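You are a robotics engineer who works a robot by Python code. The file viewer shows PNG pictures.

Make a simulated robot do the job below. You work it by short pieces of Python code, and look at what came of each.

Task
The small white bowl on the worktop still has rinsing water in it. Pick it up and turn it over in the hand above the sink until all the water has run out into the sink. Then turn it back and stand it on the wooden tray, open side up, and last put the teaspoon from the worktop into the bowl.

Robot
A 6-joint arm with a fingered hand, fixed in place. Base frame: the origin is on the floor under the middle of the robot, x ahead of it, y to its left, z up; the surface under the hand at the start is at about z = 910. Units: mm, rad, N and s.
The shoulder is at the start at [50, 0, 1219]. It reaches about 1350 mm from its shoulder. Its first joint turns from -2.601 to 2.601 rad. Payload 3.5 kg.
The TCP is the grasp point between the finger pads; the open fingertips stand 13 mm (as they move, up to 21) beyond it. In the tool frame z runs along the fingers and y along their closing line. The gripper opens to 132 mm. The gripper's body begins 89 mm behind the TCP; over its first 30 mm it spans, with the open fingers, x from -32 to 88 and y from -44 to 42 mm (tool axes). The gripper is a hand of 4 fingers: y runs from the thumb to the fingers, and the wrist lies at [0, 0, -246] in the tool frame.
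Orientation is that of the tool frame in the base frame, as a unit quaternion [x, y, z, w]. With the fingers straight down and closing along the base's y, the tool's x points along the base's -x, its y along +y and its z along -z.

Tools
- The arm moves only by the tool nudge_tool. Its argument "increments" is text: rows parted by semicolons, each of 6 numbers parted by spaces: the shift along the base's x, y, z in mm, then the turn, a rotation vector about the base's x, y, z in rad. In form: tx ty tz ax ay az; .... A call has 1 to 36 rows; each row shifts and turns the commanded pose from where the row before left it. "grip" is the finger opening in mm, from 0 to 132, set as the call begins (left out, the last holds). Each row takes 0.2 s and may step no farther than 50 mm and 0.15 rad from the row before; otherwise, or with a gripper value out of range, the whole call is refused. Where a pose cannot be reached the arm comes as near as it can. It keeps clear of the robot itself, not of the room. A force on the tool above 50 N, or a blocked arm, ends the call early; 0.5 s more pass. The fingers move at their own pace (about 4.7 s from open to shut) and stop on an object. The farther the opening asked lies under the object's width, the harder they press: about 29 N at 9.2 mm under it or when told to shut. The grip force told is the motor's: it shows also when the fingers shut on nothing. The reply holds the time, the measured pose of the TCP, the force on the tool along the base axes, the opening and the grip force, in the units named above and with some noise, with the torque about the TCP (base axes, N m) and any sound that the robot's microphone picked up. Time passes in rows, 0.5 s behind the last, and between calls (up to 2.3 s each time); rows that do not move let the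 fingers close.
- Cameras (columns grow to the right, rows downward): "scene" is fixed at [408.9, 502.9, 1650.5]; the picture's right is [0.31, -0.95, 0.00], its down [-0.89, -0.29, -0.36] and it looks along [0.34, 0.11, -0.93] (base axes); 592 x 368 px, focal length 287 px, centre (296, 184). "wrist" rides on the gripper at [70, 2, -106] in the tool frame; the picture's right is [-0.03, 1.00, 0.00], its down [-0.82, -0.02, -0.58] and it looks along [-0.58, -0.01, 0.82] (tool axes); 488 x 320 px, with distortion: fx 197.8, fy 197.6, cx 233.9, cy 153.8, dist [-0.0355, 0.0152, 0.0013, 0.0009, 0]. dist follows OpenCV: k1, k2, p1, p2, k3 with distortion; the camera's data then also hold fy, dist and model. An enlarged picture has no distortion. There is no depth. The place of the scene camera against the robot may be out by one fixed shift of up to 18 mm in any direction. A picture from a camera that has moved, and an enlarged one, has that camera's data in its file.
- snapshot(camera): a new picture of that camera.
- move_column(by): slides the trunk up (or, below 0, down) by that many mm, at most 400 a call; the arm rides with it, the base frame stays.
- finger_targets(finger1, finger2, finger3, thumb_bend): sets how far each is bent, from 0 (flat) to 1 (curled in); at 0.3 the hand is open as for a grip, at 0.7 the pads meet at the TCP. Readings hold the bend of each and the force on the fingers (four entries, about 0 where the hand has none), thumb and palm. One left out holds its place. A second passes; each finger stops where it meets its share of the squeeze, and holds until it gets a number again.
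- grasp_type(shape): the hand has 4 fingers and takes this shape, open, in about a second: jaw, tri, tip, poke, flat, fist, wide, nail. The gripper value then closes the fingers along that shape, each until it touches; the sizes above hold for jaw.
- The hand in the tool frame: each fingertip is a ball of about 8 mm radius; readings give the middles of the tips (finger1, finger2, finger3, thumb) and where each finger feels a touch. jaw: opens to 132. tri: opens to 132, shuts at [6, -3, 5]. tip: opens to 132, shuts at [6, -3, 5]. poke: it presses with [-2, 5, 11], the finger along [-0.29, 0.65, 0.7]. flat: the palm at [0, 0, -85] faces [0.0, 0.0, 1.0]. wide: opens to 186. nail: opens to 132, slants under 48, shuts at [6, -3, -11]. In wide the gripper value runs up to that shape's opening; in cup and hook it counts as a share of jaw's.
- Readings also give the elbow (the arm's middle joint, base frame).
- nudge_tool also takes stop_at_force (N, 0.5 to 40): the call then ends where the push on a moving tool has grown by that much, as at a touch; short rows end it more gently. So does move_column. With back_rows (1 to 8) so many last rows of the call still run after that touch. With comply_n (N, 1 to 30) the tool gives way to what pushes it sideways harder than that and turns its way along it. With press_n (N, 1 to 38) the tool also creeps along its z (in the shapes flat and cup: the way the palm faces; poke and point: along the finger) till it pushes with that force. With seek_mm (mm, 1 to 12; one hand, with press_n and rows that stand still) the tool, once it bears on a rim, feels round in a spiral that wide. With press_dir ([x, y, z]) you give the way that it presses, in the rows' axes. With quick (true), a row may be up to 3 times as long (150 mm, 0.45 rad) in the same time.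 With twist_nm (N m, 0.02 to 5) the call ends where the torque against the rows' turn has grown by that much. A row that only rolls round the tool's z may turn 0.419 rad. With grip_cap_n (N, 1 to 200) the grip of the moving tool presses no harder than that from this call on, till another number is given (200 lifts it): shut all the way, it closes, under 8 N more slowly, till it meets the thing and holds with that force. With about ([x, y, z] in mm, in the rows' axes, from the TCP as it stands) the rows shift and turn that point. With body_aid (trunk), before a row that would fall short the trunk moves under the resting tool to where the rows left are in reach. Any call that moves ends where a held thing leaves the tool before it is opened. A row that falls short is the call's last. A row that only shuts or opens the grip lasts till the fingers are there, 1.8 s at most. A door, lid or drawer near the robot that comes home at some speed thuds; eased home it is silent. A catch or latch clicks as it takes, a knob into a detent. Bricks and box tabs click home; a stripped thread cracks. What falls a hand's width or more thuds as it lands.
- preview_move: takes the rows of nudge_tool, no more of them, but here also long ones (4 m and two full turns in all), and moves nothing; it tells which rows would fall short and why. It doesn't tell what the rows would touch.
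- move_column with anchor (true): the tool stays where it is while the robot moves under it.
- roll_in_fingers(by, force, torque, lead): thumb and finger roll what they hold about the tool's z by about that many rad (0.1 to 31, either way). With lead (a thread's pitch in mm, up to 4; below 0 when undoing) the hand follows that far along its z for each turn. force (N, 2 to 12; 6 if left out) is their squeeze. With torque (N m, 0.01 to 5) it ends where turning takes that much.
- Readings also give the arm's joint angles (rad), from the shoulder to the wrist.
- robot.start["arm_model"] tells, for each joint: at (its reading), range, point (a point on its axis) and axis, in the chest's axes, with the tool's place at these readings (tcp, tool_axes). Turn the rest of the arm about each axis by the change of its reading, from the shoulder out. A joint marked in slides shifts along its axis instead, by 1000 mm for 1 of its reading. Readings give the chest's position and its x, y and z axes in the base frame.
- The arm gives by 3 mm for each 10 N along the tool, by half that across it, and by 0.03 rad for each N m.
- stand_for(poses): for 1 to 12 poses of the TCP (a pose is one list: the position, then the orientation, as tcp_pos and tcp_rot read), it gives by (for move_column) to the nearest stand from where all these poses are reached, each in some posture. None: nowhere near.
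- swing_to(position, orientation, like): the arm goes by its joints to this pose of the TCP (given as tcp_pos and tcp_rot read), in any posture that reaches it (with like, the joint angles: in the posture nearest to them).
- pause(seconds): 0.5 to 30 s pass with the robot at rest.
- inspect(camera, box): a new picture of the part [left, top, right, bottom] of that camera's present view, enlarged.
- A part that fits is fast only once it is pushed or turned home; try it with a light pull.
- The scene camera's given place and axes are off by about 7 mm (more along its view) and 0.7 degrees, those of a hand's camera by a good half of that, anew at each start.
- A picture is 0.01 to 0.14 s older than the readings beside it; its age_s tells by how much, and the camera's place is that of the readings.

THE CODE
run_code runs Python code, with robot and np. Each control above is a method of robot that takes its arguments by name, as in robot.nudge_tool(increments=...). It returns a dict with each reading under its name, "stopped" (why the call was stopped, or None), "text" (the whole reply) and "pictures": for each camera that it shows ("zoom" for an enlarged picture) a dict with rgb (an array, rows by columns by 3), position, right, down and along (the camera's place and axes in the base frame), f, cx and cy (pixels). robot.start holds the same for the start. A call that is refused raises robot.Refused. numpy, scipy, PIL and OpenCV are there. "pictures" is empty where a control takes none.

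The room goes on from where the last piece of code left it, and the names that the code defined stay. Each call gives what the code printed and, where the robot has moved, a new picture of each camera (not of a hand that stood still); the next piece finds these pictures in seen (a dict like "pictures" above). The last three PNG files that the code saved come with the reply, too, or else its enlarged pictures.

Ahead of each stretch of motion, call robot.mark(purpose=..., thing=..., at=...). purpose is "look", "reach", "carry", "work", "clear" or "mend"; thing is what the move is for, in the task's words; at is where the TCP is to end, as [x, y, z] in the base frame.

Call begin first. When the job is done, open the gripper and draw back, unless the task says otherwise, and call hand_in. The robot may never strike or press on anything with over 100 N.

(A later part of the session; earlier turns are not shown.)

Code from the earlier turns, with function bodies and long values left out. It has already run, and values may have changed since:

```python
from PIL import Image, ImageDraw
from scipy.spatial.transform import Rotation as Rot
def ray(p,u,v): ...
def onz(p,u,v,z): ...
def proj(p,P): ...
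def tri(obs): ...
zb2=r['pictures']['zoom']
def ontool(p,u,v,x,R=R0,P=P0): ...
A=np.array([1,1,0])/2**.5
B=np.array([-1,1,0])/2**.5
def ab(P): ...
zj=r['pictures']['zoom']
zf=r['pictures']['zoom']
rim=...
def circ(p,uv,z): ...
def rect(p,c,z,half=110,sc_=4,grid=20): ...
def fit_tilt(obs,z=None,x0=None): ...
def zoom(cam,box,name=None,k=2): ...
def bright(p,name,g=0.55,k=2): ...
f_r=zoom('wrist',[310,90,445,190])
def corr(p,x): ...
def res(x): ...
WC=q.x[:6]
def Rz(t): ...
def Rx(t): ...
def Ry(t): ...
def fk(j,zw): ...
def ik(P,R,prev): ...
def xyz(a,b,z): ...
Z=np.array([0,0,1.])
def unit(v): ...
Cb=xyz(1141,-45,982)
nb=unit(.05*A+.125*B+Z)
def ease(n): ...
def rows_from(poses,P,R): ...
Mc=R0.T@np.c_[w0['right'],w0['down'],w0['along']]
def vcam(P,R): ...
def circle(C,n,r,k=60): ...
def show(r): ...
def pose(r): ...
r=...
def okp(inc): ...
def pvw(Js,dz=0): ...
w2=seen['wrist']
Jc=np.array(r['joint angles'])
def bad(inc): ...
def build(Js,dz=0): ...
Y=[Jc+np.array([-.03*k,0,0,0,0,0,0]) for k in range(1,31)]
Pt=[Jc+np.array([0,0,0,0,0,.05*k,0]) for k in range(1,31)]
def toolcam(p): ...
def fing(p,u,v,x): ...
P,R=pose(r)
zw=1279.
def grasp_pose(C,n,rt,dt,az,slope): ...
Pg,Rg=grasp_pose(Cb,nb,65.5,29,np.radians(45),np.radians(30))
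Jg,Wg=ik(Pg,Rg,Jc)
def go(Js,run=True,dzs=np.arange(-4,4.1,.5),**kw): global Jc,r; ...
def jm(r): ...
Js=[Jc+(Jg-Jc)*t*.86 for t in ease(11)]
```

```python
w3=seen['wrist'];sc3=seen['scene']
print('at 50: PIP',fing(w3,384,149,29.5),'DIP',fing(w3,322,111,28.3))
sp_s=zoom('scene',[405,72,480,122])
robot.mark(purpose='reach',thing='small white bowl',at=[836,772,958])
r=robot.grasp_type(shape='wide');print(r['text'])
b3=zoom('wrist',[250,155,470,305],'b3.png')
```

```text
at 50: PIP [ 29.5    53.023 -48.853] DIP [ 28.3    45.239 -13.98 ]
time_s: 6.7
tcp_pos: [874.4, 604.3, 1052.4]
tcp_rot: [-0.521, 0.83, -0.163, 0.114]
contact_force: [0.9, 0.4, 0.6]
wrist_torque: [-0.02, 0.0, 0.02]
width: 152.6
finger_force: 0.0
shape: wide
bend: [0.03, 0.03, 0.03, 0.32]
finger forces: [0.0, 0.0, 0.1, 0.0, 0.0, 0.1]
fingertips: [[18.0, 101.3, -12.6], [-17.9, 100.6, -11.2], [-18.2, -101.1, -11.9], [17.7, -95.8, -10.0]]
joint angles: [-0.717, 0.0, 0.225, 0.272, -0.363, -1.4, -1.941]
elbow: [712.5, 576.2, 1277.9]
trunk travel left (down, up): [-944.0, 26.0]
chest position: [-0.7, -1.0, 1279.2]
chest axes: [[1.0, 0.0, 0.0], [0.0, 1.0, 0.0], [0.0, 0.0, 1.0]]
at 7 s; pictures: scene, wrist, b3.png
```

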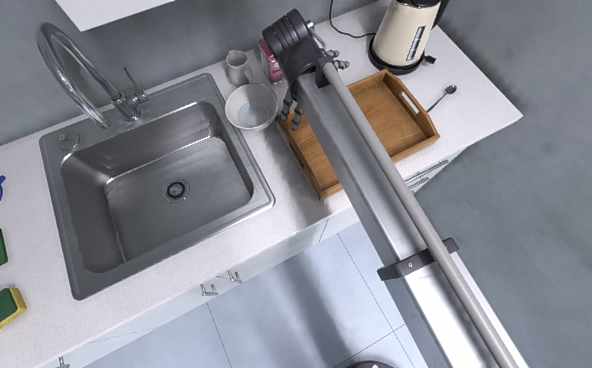

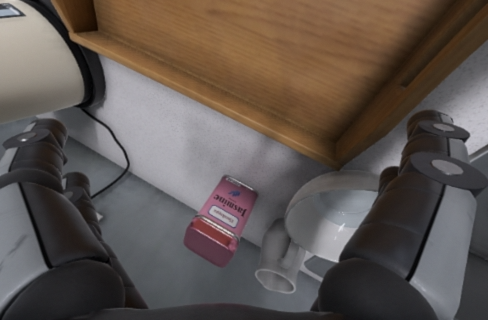

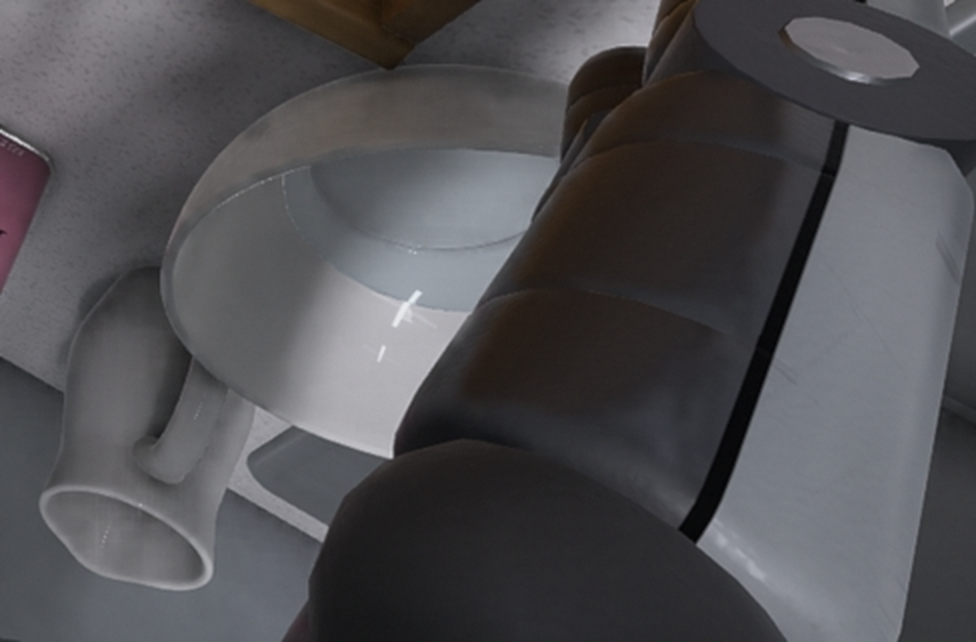

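```python
w4=seen['wrist']
fw=zoom('wrist',[370,100,488,200]);bright(fw,'fw.png')
print('wide PIP',fing(b3,850/2,47/2,29.5),'DIP',fing(w4,443,126,28.3))
def truecam(p,J,zw):
    P,R=fk(J,zw);q=dict(p);q['position']=P+R@np.array([67,3.8,-103.]);q['right'],q['down'],q['along']=(R@Mc).T;return q
b3c=truecam(b3,Jc,zw);w3c=truecam(w3,Jc,zw);print(b3c['position'],corr(b3,WC)['position'],b3['position'])
rim3=np.array([(163,280),(172,245),(200,214),(250,184),(320,160),(400,149),(480,148),(555,155),(175,327),(205,365),(250,399),(320,433),(390,456)])/2
x,e=fit_tilt([(zb2,rim),(b3c,rim3),(w3c,[(443,235),(437,251),(432,212)])]);print(x,e)
print(fit_tilt([(b3c,rim3),(w3c,[(443,235),(437,251),(432,212)])],z=x[5]))
def over(p,curves,name,k=2,g=1):
    h,w=p['rgb'].shape[:2];im=Image.fromarray((255*(p['rgb']/255.)**g).astype(np.uint8)).resize((w*k,h*k),Image.LANCZOS);d=ImageDraw.Draw(im)
    for c in curves:
        for u,v in proj(p,c)*k:d.ellipse([u-1.3,v-1.3,u+1.3,v+1.3],fill='red')
    im.save(name)
C=xyz(x[0],x[1],x[5]);n=unit(x[3]*A+x[4]*B+Z)
over(b3c,[circle(C,n,x[2])],'o1.png');over(w3c,[circle(C,n,x[2])],'o2.png',k=3)
for nme,a_,b_ in [('tray corner',(b3c,394/2,66/2),(zb2,866/2,508/2)),('tin corner',(b3c,50/2,162/2),(zj,770/2,648/2)),('handle top',(b3c,165/2,462/2),(zj,435/2,485/2))]:
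    X,e=tri([a_,b_]);print(nme,ab(X),e)
```

```text
wide PIP [ 29.5    65.013 -58.23 ] DIP [ 28.3    88.682 -31.283]
[ 805.582  561.394 1144.194] [ 806.233  561.248 1144.22 ] [ 805.2  557.9 1149.7]
[1134.528  -43.771   73.845    0.05     0.121  986.228] 1.0849520040885805
(array([1133.999,  -43.455,   72.636,    0.045,    0.107]), np.float64(0.38261282385341694))
tray corner [1085.095  -92.665  962.178] [np.float64(0.6580447840728205), np.float64(0.6580447840729394)]
tin corner [1223.605 -145.954  921.886] [np.float64(0.7290154151709408), np.float64(0.7290154151710808)]
handle top [1244.733  -69.849  998.135] [np.float64(2.0500576983078216), np.float64(2.050057698307963)]
at 7 s; pictures: fw.png, o1.png, o2.png
```

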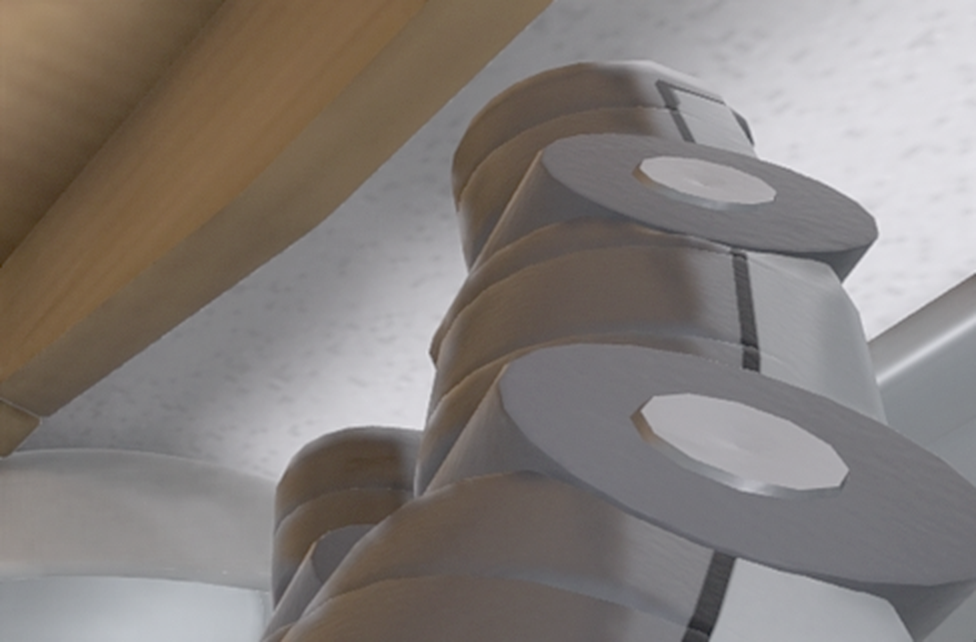

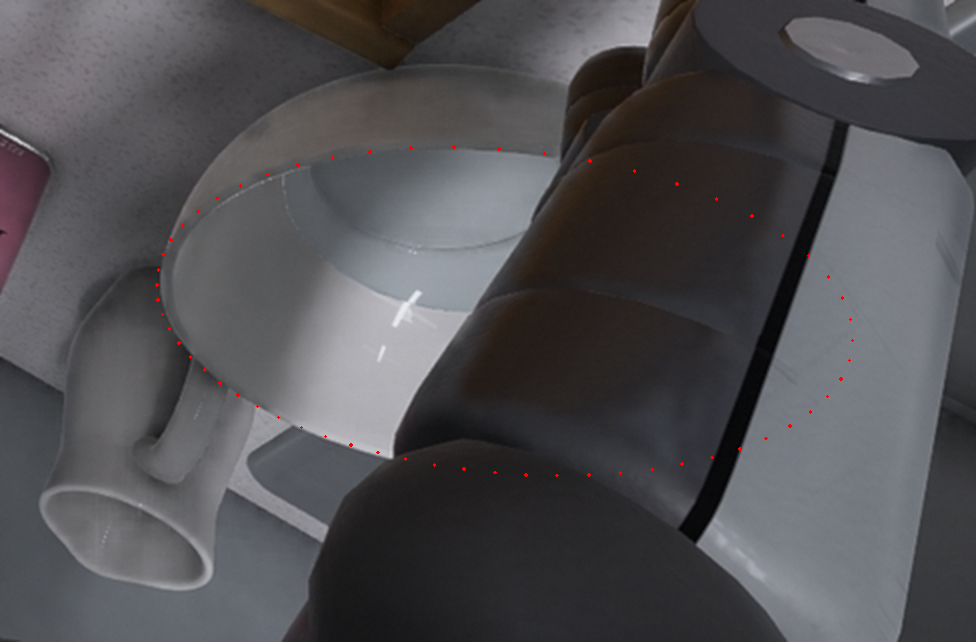

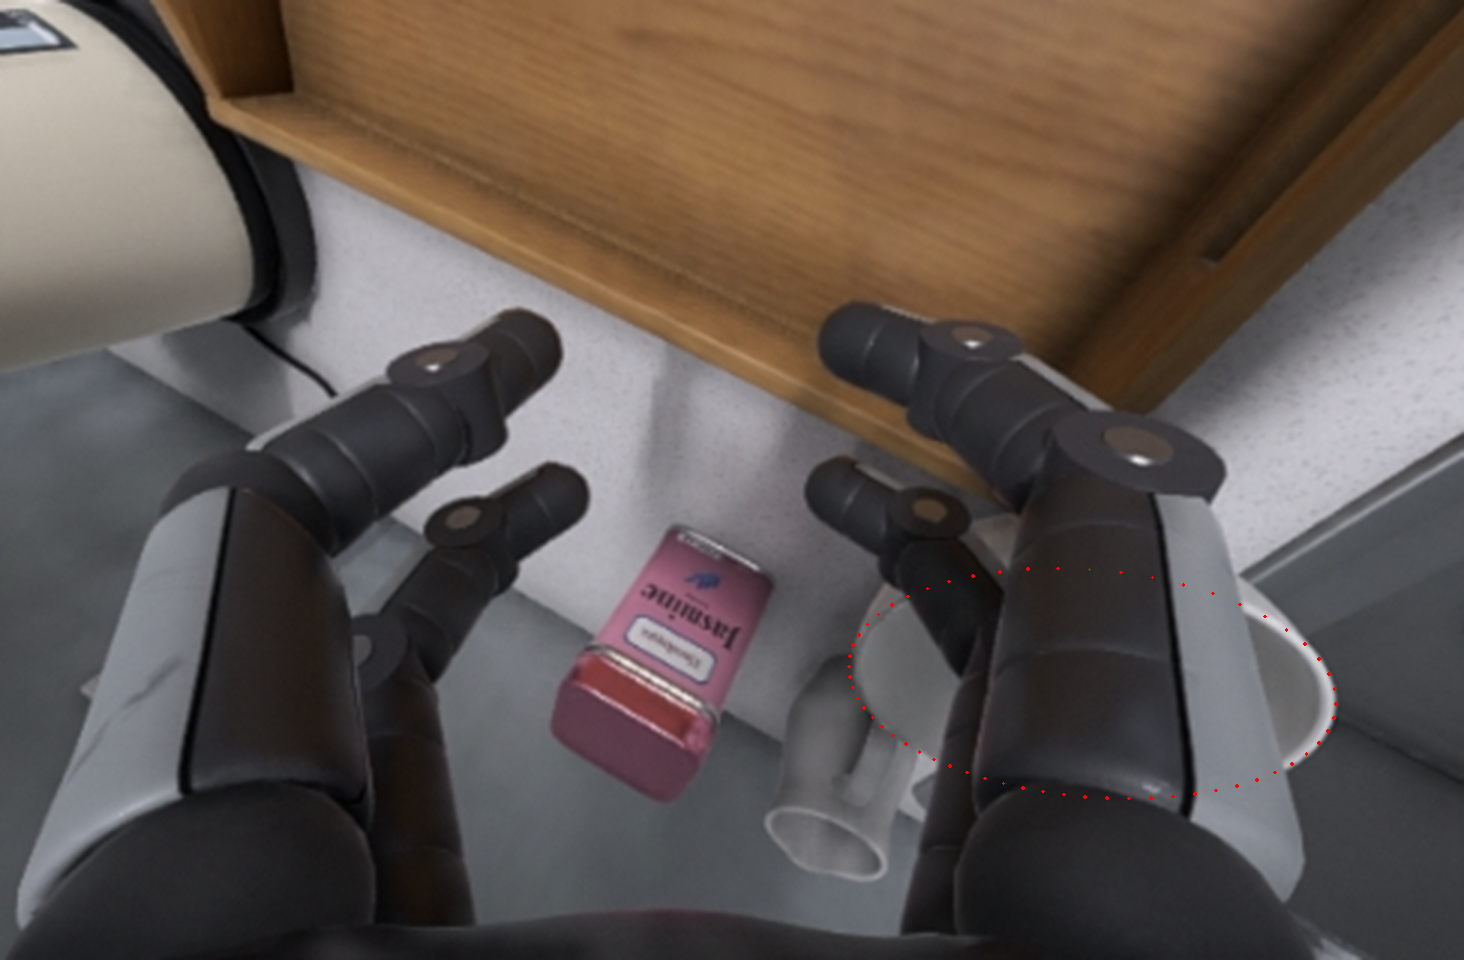

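```python
wz=zoom('scene',[240,0,390,135])
P,R=fk(Jc,zw);W=P-246.3*R[:,2];print(ab(W))
v=unit(W-wz['position'])
T=np.array(r['fingertips'])@R.T+P
over(wz,[circle(W,v,40),circle(W,v,60),W[None],T],'wz.png')
cz=zoom('scene',[40,0,200,70],'cz.png')
o,d1=ray(zf,200,77);o,d2=ray(zf,430,0.5);ncab=unit(np.cross(d1,d2));ncab*=np.sign(ncab[2]);print(ab(ncab))
for z in (1204,1230,1250,1279):print(z,(o-xyz(1146,-17,z))@ncab)
print('now',(o-W)@ncab)
```

```text
[1010.071 -102.128 1279.   ]
[ 0.561 -0.001  0.828]
1204 88.6985663284323
1230 67.16726764979612
1250 50.60473020469134
1279 26.58905090928943
now 102.69718871090757
at 7 s; pictures: wz.png, cz.png
```

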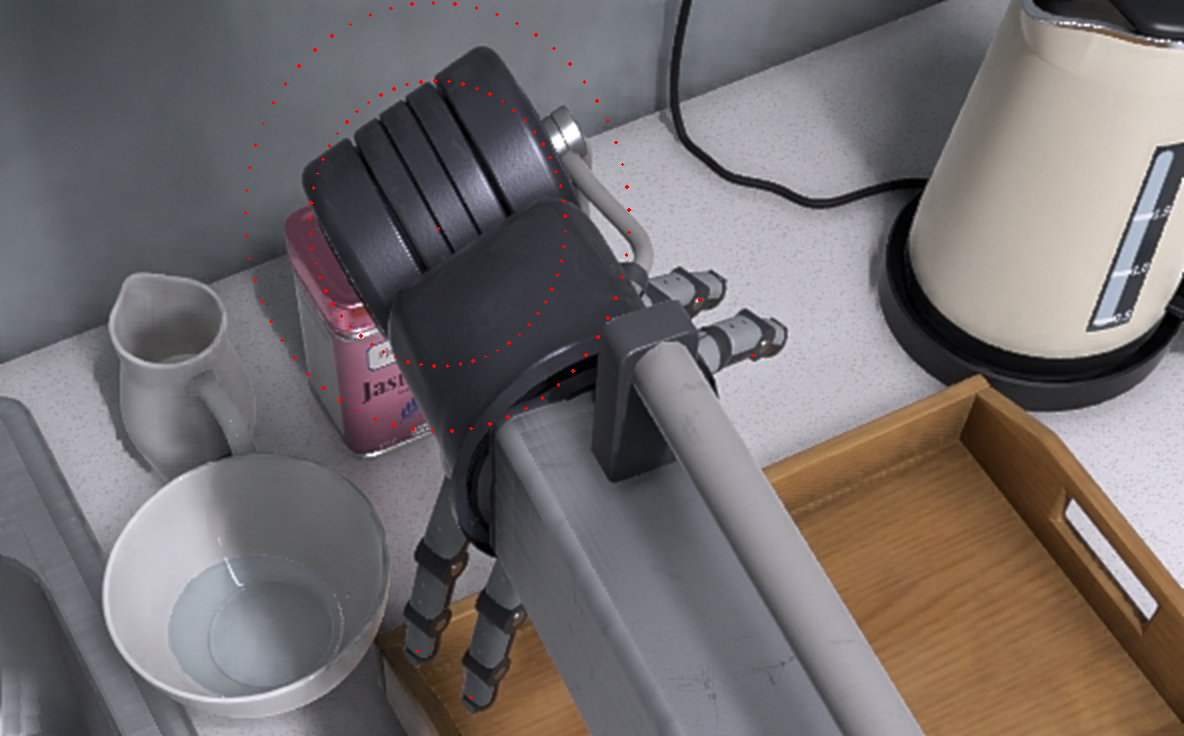

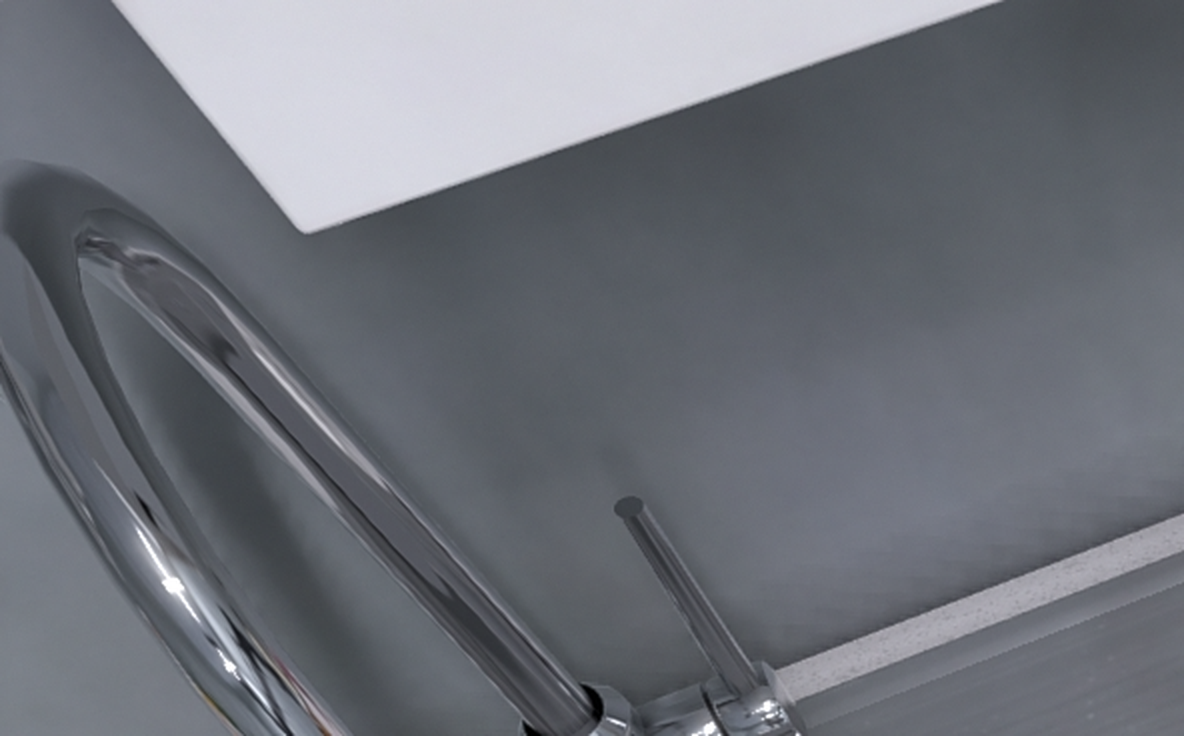

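```python
def frame(z,yh):
    z=unit(z);y=unit(yh-z*(yh@z));return np.c_[np.cross(y,z),y,z]
def swing(J):
    global Jc,r
    P,R=fk(J,zw);like=np.array(J);like[2]-=.024;like[3]+=.024
    r=robot.swing_to(position=[float(v) for v in P],orientation=[float(v) for v in Rot.from_matrix(R).as_quat()],like=[float(v) for v in like])
    Jc=jm(r);print(r['text']);print('aim',P,J)
Cb=xyz(1136,-44,984);nb=unit(.047*A+.117*B+Z)
Rg=frame(-nb,B);Pg=Cb-22*nb
Jl,Wl=ik(Pg-42*A,Rg,Jc);print(Jl,ab(Wl))
for t in np.linspace(0,1,6):
    P,R=fk(Jc+(Jl-Jc)*t,zw);T=np.array(r['fingertips'])@R.T+P;print(ab(P),T[:,2].min()-8,(T@A).max())
robot.mark(purpose='reach',thing='small white bowl',at=[round(float(v)) for v in Pg])
swing(Jl)
b5=zoom('wrist',[110,50,370,230],'b5.png')
```

```text
[-0.802  0.     0.295  0.295 -0.116 -1.619 -1.56 ] [1104.459  -17.963 1206.538]
[1045.946 -190.972 1052.1  ] 1015.6854481857392 1091.475215036051
[1056.748 -163.423 1046.593] 1016.4168149236905 1097.3283259936784
[1066.86  -135.096 1042.058] 1017.8432123799989 1102.31028731806
[1076.271 -106.101 1038.536] 1019.8559395226316 1106.4382243670968
[1084.975  -76.549 1036.054] 1022.3530280424636 1109.7409841036506
[1092.974  -46.554 1034.635] 1025.2415830371865 1112.2599337807908
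time_s: 8.1
tcp_pos: [806.6, 739.5, 1034.5]
tcp_rot: [-0.384, 0.921, -0.063, 0.002]
contact_force: [0.2, 1.0, 0.3]
wrist_torque: [-0.01, 0.01, -0.02]
width: 184.7
finger_force: 0.0
shape: wide
bend: [0.03, 0.03, 0.02, 0.0]
finger forces: [0.0, 0.1, 0.1, 0.1, 0.0, 0.0]
fingertips: [[18.0, 101.3, -12.6], [-17.9, 100.6, -11.2], [-17.7, -101.6, -12.4], [18.0, -101.3, -14.4]]
joint angles: [-0.803, 0.0, 0.272, 0.316, -0.119, -1.618, -1.56]
elbow: [724.3, 694.8, 1279.9]
trunk travel left (down, up): [-944.0, 26.0]
chest position: [-0.0, 0.2, 1278.3]
chest axes: [[1.0, 0.0001, 0.0], [-0.0001, 1.0, 0.0001], [0.0, -0.0001, 1.0]]
aim [ 805.768  739.931 1034.635] [-0.802  0.     0.295  0.295 -0.116 -1.619 -1.56 ]
at 8 s; pictures: scene, wrist, b5.png
```

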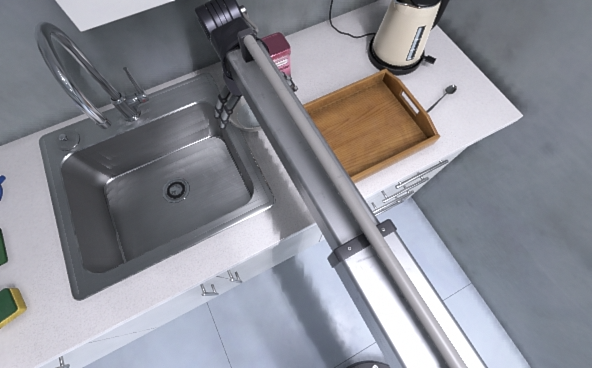

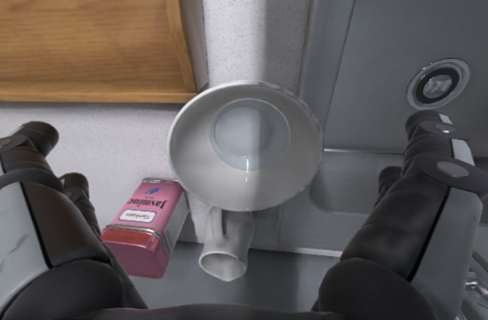

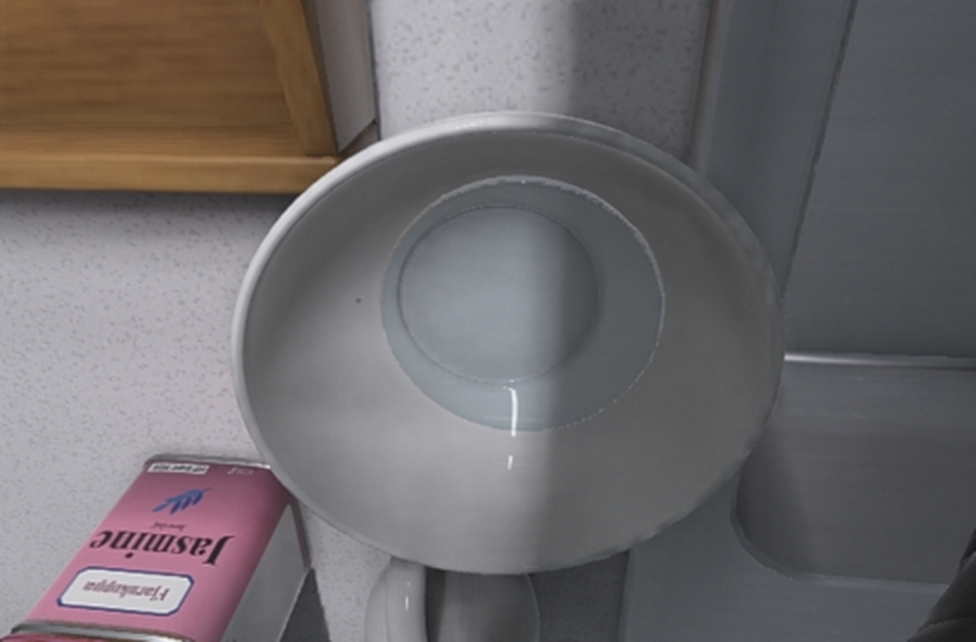

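```python
w5=seen['wrist'];J5=Jc.copy();b5c=truecam(b5,Jc,zw)
rim5=np.array([(231,360),(243,295),(275,228),(335,167),(400,131),(460,116),(515,111),(570,118),(630,136),(690,168),(745,225),(775,285),(785,355),(770,420),(735,478),(690,517),(630,550),(530,573),(430,568),(350,538),(290,490),(250,432)])/2
rim3=np.array([(160,280),(167,247),(172,327),(203,367),(250,400),(320,434),(390,457)])/2
o3=[(b3c,rim3),(w3c,[(445,235),(439,251),(432,209.5)])]
print('wrist only',fit_tilt([(b5c,rim5)]+o3))
for z in (976,980,984,988):print(z,fit_tilt([(b5c,rim5)],z=z),fit_tilt([(zb2,rim)],z=z))
x,e=fit_tilt([(b5c,rim5)]+o3);C=xyz(x[0],x[1],x[5]);n=unit(x[3]*A+x[4]*B+Z)
over(b3c,[circle(C,n,x[2])],'o1.png');over(b5c,[circle(C,n,x[2])],'o2.png')
flo5=np.array([(399,290),(415,242),(450,212),(500,206),(560,228),(600,290),(570,355),(505,383),(450,368),(412,333)])/2
flo3=np.array([(312,175),(335,213),(375,238),(420,249),(470,247),(520,237)])/2
print('floor',fit_tilt([(b5c,flo5),(b3c,flo3)],x0=[1135,-50,34,.04,.1,920]))
wat5=np.array([(381,295),(395,245),(440,198),(515,176),(590,195),(645,245),(663,305),(650,360),(600,413),(530,431),(450,408),(400,355)])/2
wat3=np.array([(284,180),(298,228),(345,273),(410,302),(470,313)])/2
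print('water',fit_tilt([(b5c,wat5),(b3c,wat3)],x0=[1135,-50,44,0,0,930]))
for nme,l in [('tin corner',[(b3c,50/2,162/2),(b5c,272/2,461/2)]),('speck',[(b5c,359/2,300/2),(zb2,806/2,411/2)])]:
    X,e=tri(l);print(nme,ab(X),e)
```

```text
wrist only (array([1139.223,  -40.224,   75.586,    0.037,    0.101,  981.267]), np.float64(0.8451451103525353))
976 (array([1142.658,  -40.887,   77.502,    0.012,    0.099]), np.float64(0.4686534784534099)) (array([1142.598,  -46.196,   75.264,    0.038,    0.122]), np.float64(0.4571719835530963))
980 (array([1139.896,  -40.62 ,   75.606,    0.012,    0.099]), np.float64(0.45718598303100694)) (array([1139.645,  -45.528,   74.818,    0.038,    0.122]), np.float64(0.4544608079649402))
984 (array([1137.134,  -40.353,   73.709,    0.012,    0.099]), np.float64(0.44571848760868854)) (array([1136.693,  -44.859,   74.371,    0.038,    0.122]), np.float64(0.45174963237677535))
988 (array([1134.372,  -40.086,   71.813,    0.012,    0.099]), np.float64(0.43425099218639124)) (array([1133.74 ,  -44.191,   73.925,    0.038,    0.122]), np.float64(0.4490384567886368))
floor (array([1136.142,  -47.074,   33.496,    0.012,    0.016,  929.497]), np.float64(0.5546503430558394))
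water (array([1139.173,  -39.438,   46.656,   -0.014,   -0.052,  934.515]), np.float64(0.43717669897673067))
tin corner [1223.14  -145.377  920.684] [np.float64(0.6103168389804705), np.float64(0.6103168389805552)]
speck [1143.826  -99.669  920.721] [np.float64(1.7638844045479127), np.float64(1.7638844045478173)]
at 8 s; pictures: o1.png, o2.png
```

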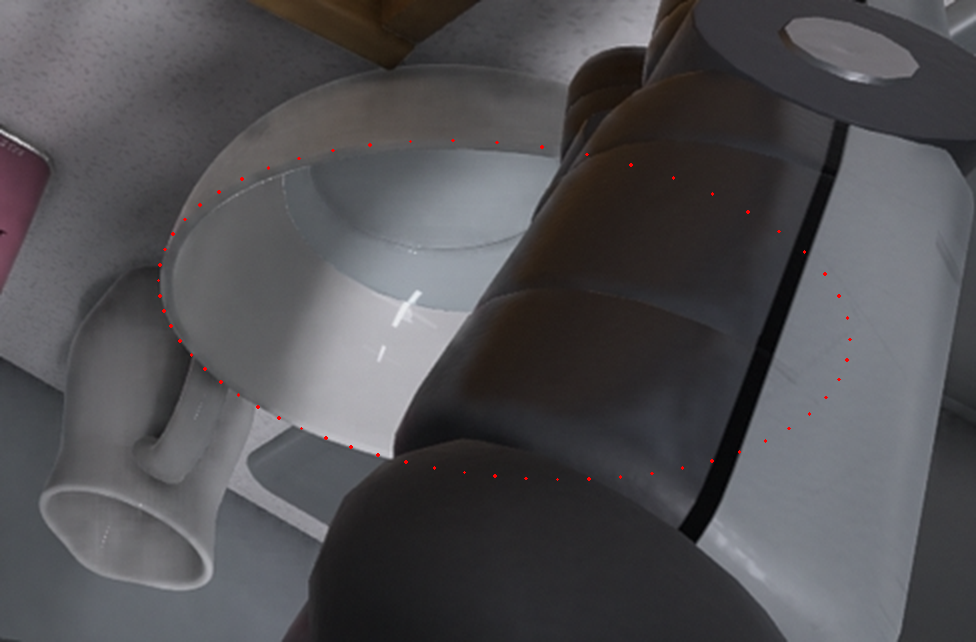

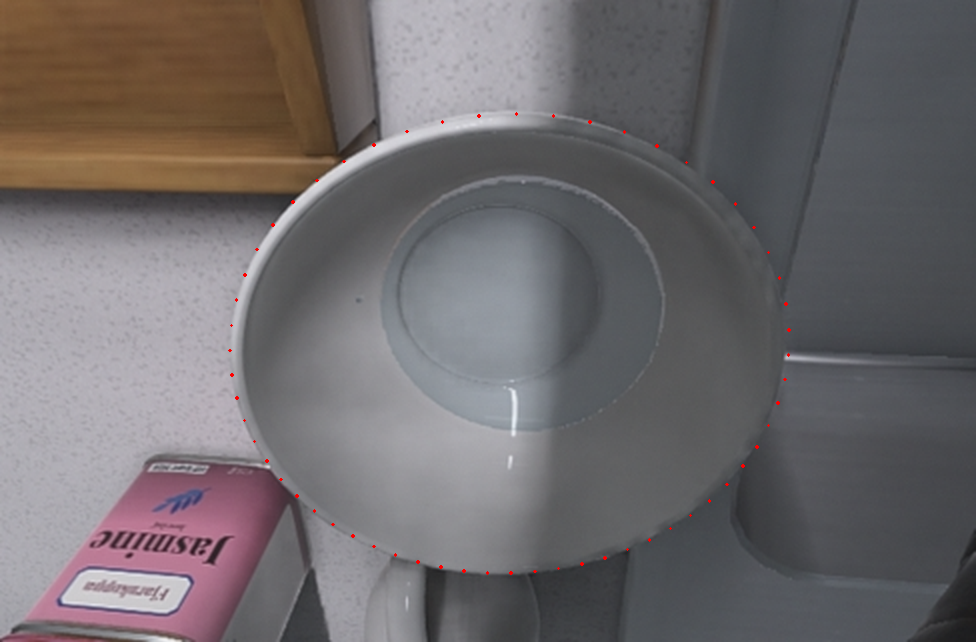

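```python
Cb=xyz(1139,-41,981.5);nb=unit(.025*A+.105*B+Z)
nt=unit(.005*A+.105*B+Z);Rg=frame(-nt,B);Pg=Cb-24*nt
Jg,Wg=ik(Pg,Rg,Jc);print(Jg,ab(Wg),Pg)
robot.mark(purpose='reach',thing='small white bowl',at=[round(float(v)) for v in Pg])
def col(by,**kw):
    global zw,r
    r=robot.move_column(by=float(by),**kw);print(r['text'])
    zw=zw+by if r['stopped'] is None else r['chest position'][2]
    return r['stopped'] is None
if col(round(Wg[2]-zw)):
    swing(Jg)
    r=robot.nudge_tool(increments='0 0 0 0 0 0',grip=160);print(r['text'])
    fw=zoom('wrist',[340,80,488,200]);bright(fw,'fw.png')
    fw2=zoom('wrist',[0,85,148,205]);bright(fw2,'fw2.png')
```

```text
[-0.801  0.     0.312  0.312 -0.105 -1.577 -1.556] [1140.105  -17.786 1202.582] [836.074 774.547 957.632]
time_s: 9.6
tcp_pos: [806.7, 739.1, 958.9]
tcp_rot: [-0.384, 0.921, -0.063, 0.001]
contact_force: [0.0, -0.1, 0.0]
wrist_torque: [-0.02, -0.01, 0.02]
width: 184.7
finger_force: 0.0
shape: wide
bend: [0.03, 0.03, 0.02, 0.0]
finger forces: [0.0, 0.0, 0.0, 0.0, 0.0, 0.0]
fingertips: [[18.0, 101.3, -12.6], [-17.9, 100.6, -11.2], [-17.7, -101.6, -12.4], [18.0, -101.3, -14.4]]
joint angles: [-0.801, 0.0, 0.272, 0.316, -0.117, -1.616, -1.564]
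elbow: [723.4, 695.2, 1204.9]
trunk travel left (down, up): [-868.0, 102.0]
chest position: [0.2, 0.9, 1201.9]
chest axes: [[1.0, 0.0, 0.0], [0.0, 1.0, 0.0001], [0.0, -0.0001, 1.0]]
time_s: 11.0
tcp_pos: [836.1, 774.0, 957.3]
tcp_rot: [-0.385, 0.921, -0.051, 0.016]
contact_force: [-1.1, -0.3, -1.1]
wrist_torque: [0.03, 0.0, 0.03]
width: 184.7
finger_force: 0.1
shape: wide
bend: [0.03, 0.03, 0.02, 0.0]
finger forces: [0.0, 0.0, 0.1, 0.1, 0.0, 0.0]
fingertips: [[18.0, 101.3, -12.6], [-17.9, 100.6, -11.2], [-17.7, -101.6, -12.4], [18.0, -101.3, -14.4]]
joint angles: [-0.801, 0.0, 0.307, 0.318, -0.106, -1.581, -1.559]
elbow: [749.4, 722.0, 1204.3]
trunk travel left (down, up): [-868.0, 102.0]
chest position: [0.3, 1.0, 1201.7]
chest axes: [[1.0, 0.0, 0.0], [0.0, 1.0, 0.0], [0.0, 0.0, 1.0]]
aim [836.074 774.547 958.05 ] [-0.801  0.     0.312  0.312 -0.105 -1.577 -1.556]
time_s: 12.3
tcp_pos: [836.0, 773.9, 957.5]
tcp_rot: [-0.385, 0.921, -0.051, 0.016]
contact_force: [-0.3, 0.2, 0.2]
mean force: [-0.1, 0.05, 0.86]
wrist_torque: [-0.02, -0.04, 0.01]
width: 160.9
finger_force: 0.1
shape: wide
bend: [0.19, 0.19, 0.17, 0.09]
finger forces: [0.0, 0.0, 0.3, 0.1, 0.1, 0.1]
fingertips: [[17.8, 85.7, -2.6], [-18.1, 85.8, -4.7], [-18.0, -87.8, -4.2], [17.9, -86.8, -3.7]]
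touch: [-, -, [-15.9, -73.7, -22.7], -]
joint angles: [-0.801, 0.0, 0.307, 0.318, -0.106, -1.581, -1.559]
elbow: [747.3, 725.7, 1201.8]
joints allow a turn about the tool's z of: [4.538, -1.396]
trunk travel left (down, up): [-868.0, 102.0]
chest position: [0.2, 0.9, 1201.7]
chest axes: [[1.0, 0.0, 0.0001], [0.0, 1.0, 0.0001], [-0.0001, -0.0001, 1.0]]
at 12 s; pictures: scene, wrist, fw.png, fw2.png
```

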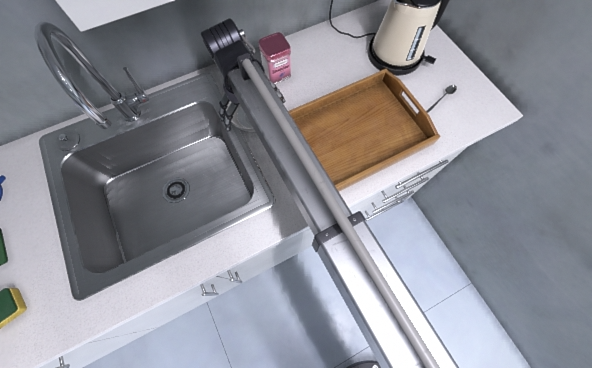

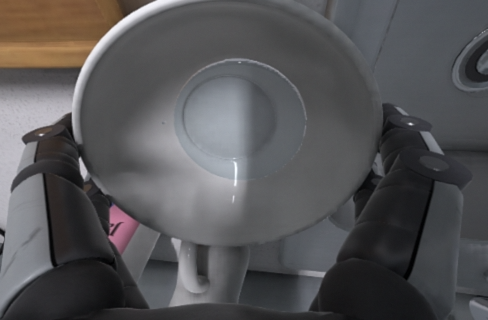

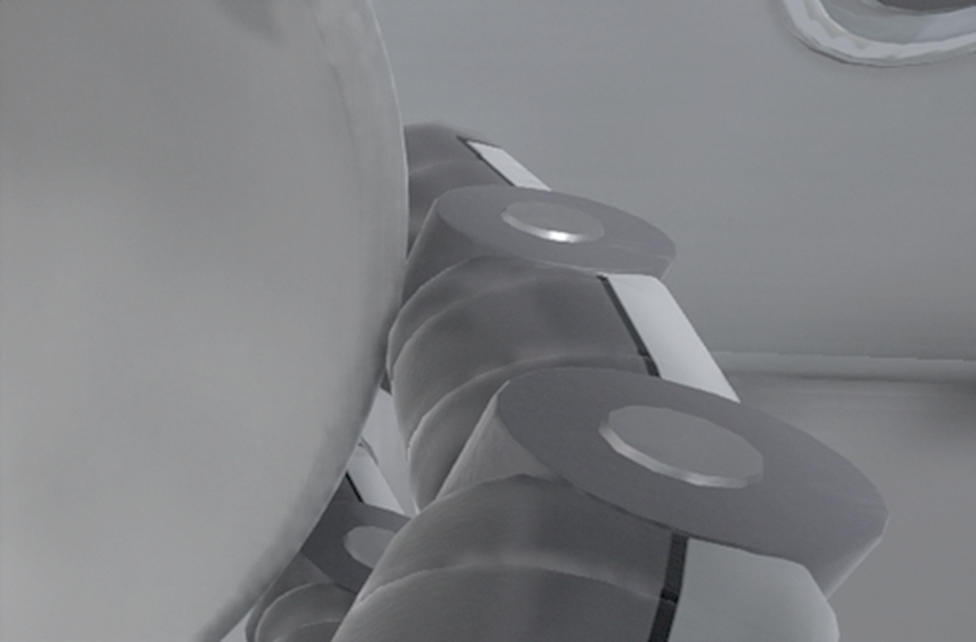

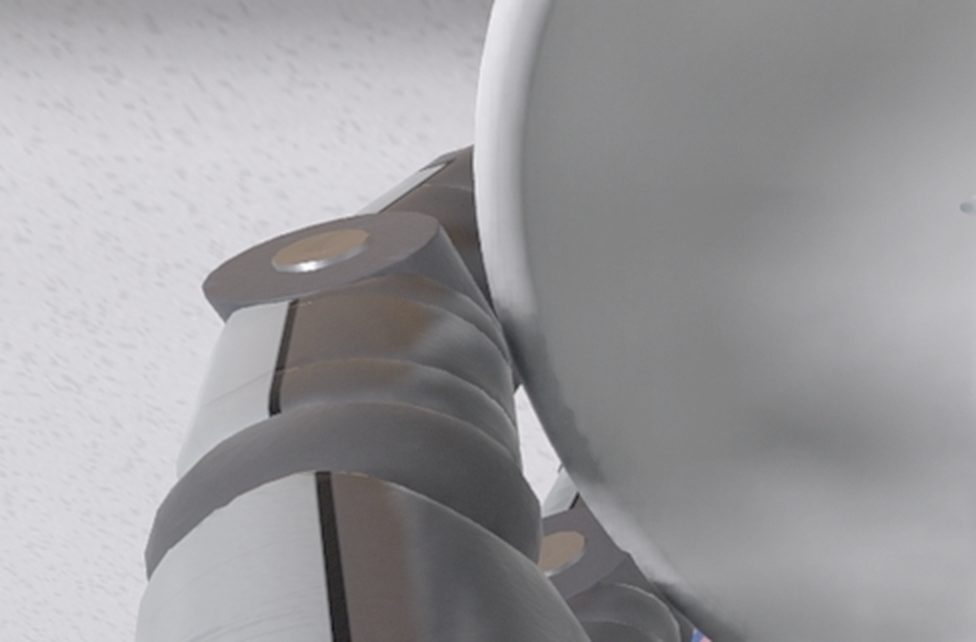

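```python
print('f1 PIP',fing(fw,682/2,445/2,29.5),'DIP',fing(fw,553/2,220/2,28.3),'f2 DIP',fing(fw,380/2,545/2,-7.7))
print('th DIP',fing(fw2,321/2,248/2,28.3),'f3 DIP',fing(fw2,555/2,551/2,-7.7))
def rim_tool(p,x0,name=None):
    # fit the outer rim in the tool frame from picked points
    pass
w6=seen['wrist'];tc=toolcam(w6)
P,R=fk(Jc,zw);over(tc,[(circle(Cb,nb,75)-P)@R],'o1.png',k=3)
```

```text
f1 PIP [ 29.5    63.049 -56.833] DIP [ 28.3    78.796 -26.198] f2 DIP [ -7.7   79.26 -26.08]
th DIP [ 28.3   -80.726 -27.958] f3 DIP [ -7.7   -78.922 -26.762]
at 12 s; pictures: o1.png
```

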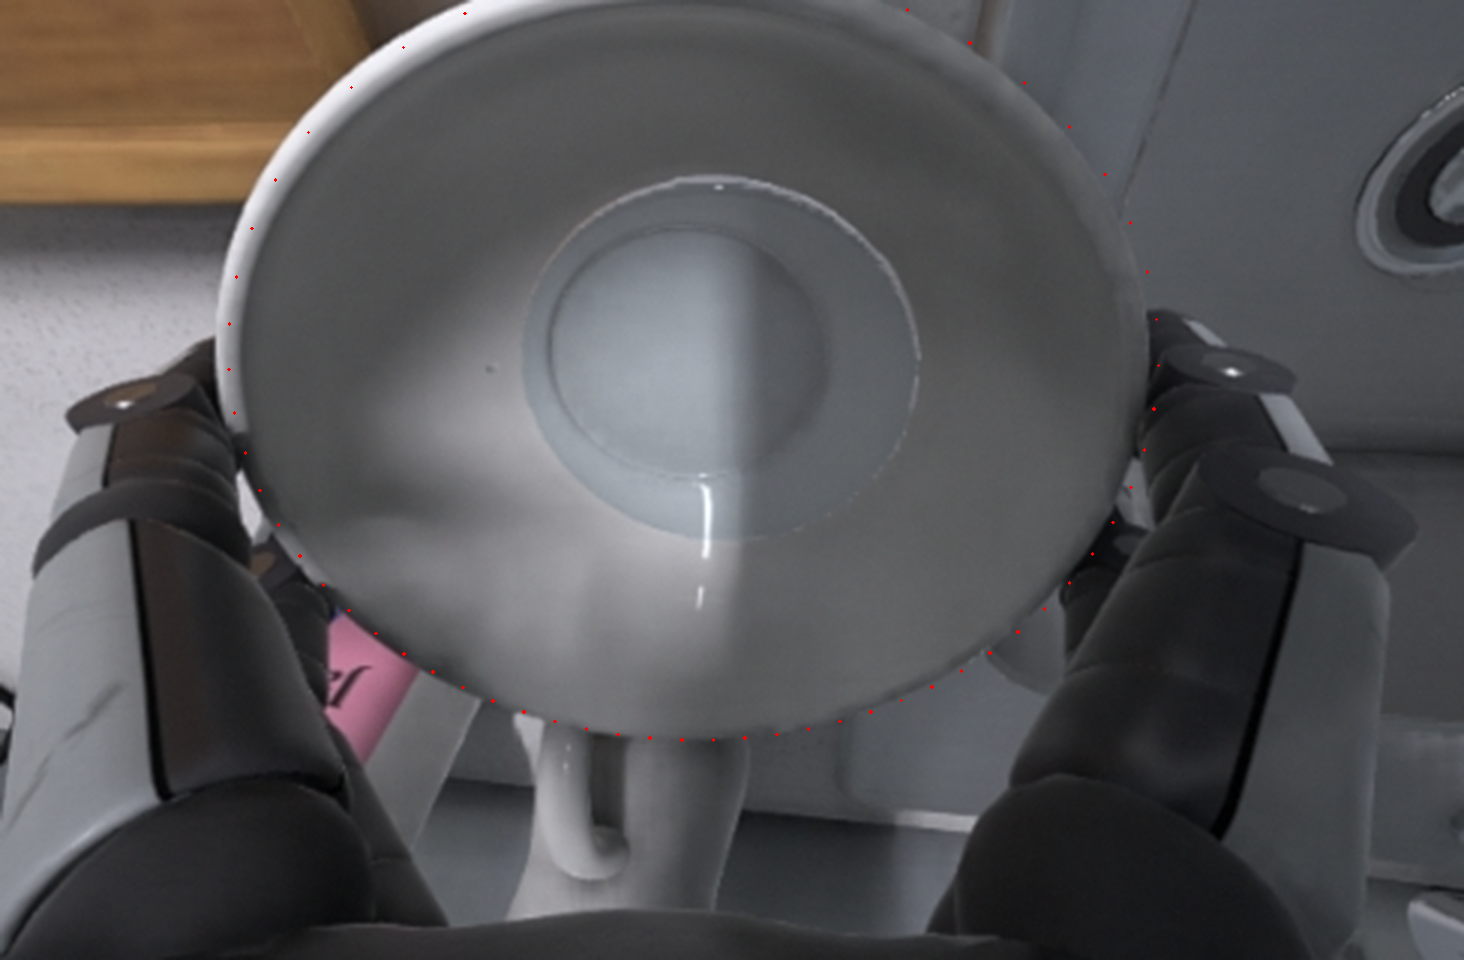

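```python
r=robot.nudge_tool(increments='0 0 0 0 0 0',grip=0);print(r['text'])
fw=zoom('wrist',[340,80,488,200]);bright(fw,'fw.png')
fw2=zoom('wrist',[0,85,148,205]);bright(fw2,'fw2.png')
```

```text
time_s: 13.1
tcp_pos: [834.4, 775.0, 958.4]
tcp_rot: [-0.385, 0.922, -0.05, 0.016]
contact_force: [0.3, 1.7, 6.3]
mean force: [-0.1, 0.43, 2.36]
wrist_torque: [-0.04, -0.03, -0.01]
width: 153.7
finger_force: 5.0
shape: wide
bend: [0.22, 0.22, 0.21, 0.17]
finger forces: [4.8, 4.6, 5.0, 0.0, 4.2, 0.0]
fingertips: [[18.3, 83.2, 0.2], [-17.7, 83.4, -1.0], [-18.2, -84.1, -1.7], [17.6, -83.2, -0.4]]
touch: [[16.4, 70.3, -25.1], [-17.9, 71.4, -25.1], [-17.1, -73.8, -18.8], [18.2, -73.7, -18.4]]
joint angles: [-0.803, 0.0, 0.307, 0.318, -0.105, -1.581, -1.559]
elbow: [747.3, 725.7, 1201.8]
joints allow a turn about the tool's z of: [4.538, -1.396]
trunk travel left (down, up): [-868.0, 102.0]
chest position: [-0.2, 0.6, 1201.8]
chest axes: [[1.0, 0.0, 0.0004], [0.0, 1.0, 0.0003], [-0.0004, -0.0003, 1.0]]
at 13 s; pictures: scene, wrist, fw.png, fw2.png
```

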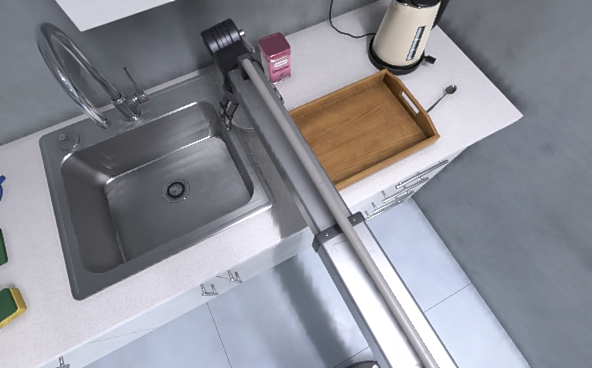

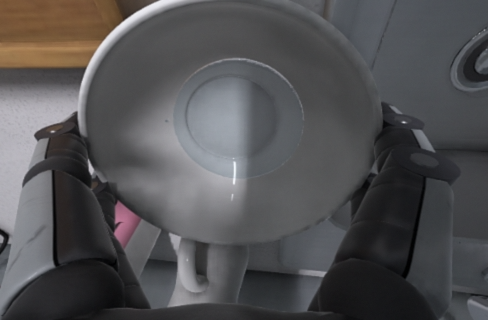

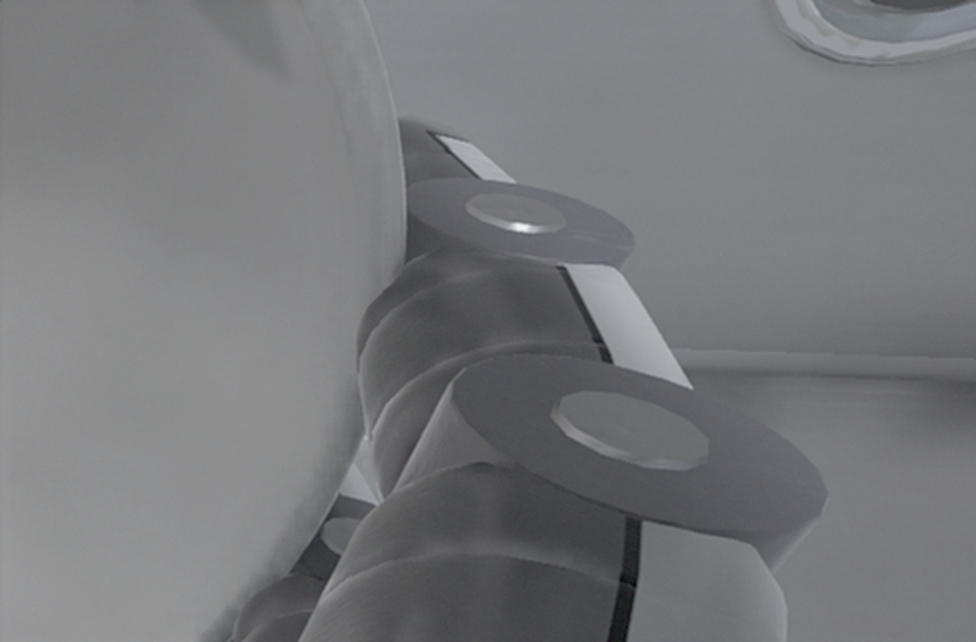

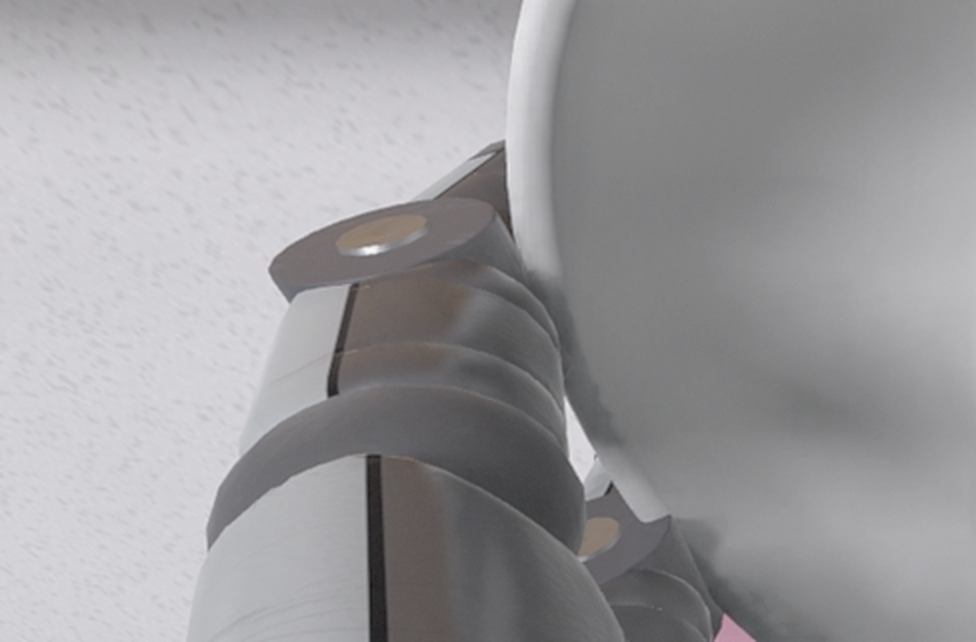

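```python
r=robot.pause(seconds=0.8);print(r['text'])
fw=zoom('wrist',[340,80,488,200]);bright(fw,'fw.png')
fw2=zoom('wrist',[0,85,148,205]);bright(fw2,'fw2.png')
```

```text
time_s: 13.9
tcp_pos: [834.7, 774.7, 958.4]
tcp_rot: [-0.384, 0.922, -0.051, 0.016]
contact_force: [1.8, 1.0, 6.1]
mean force: [0.45, 1.24, 6.29]
wrist_torque: [-0.09, 0.04, 0.04]
width: 152.5
finger_force: 4.9
shape: wide
bend: [0.21, 0.21, 0.21, 0.18]
finger forces: [4.9, 4.2, 4.9, 0.0, 4.5, 0.1]
fingertips: [[18.1, 84.5, -1.5], [-18.4, 84.2, -1.4], [-18.2, -84.1, -1.7], [17.6, -83.2, -0.4]]
touch: [[16.5, 70.1, -24.9], [-17.8, 71.6, -24.7], [-16.7, -73.8, -17.5], [18.9, -74.2, -19.5]]
joint angles: [-0.803, 0.0, 0.307, 0.318, -0.108, -1.581, -1.559]
elbow: [747.3, 725.7, 1201.8]
trunk travel left (down, up): [-868.0, 102.0]
chest position: [-0.2, 0.6, 1201.7]
chest axes: [[1.0, 0.0, 0.0005], [0.0, 1.0, 0.0004], [-0.0005, -0.0004, 1.0]]
at 14 s; pictures: scene, wrist, fw.png, fw2.png
```

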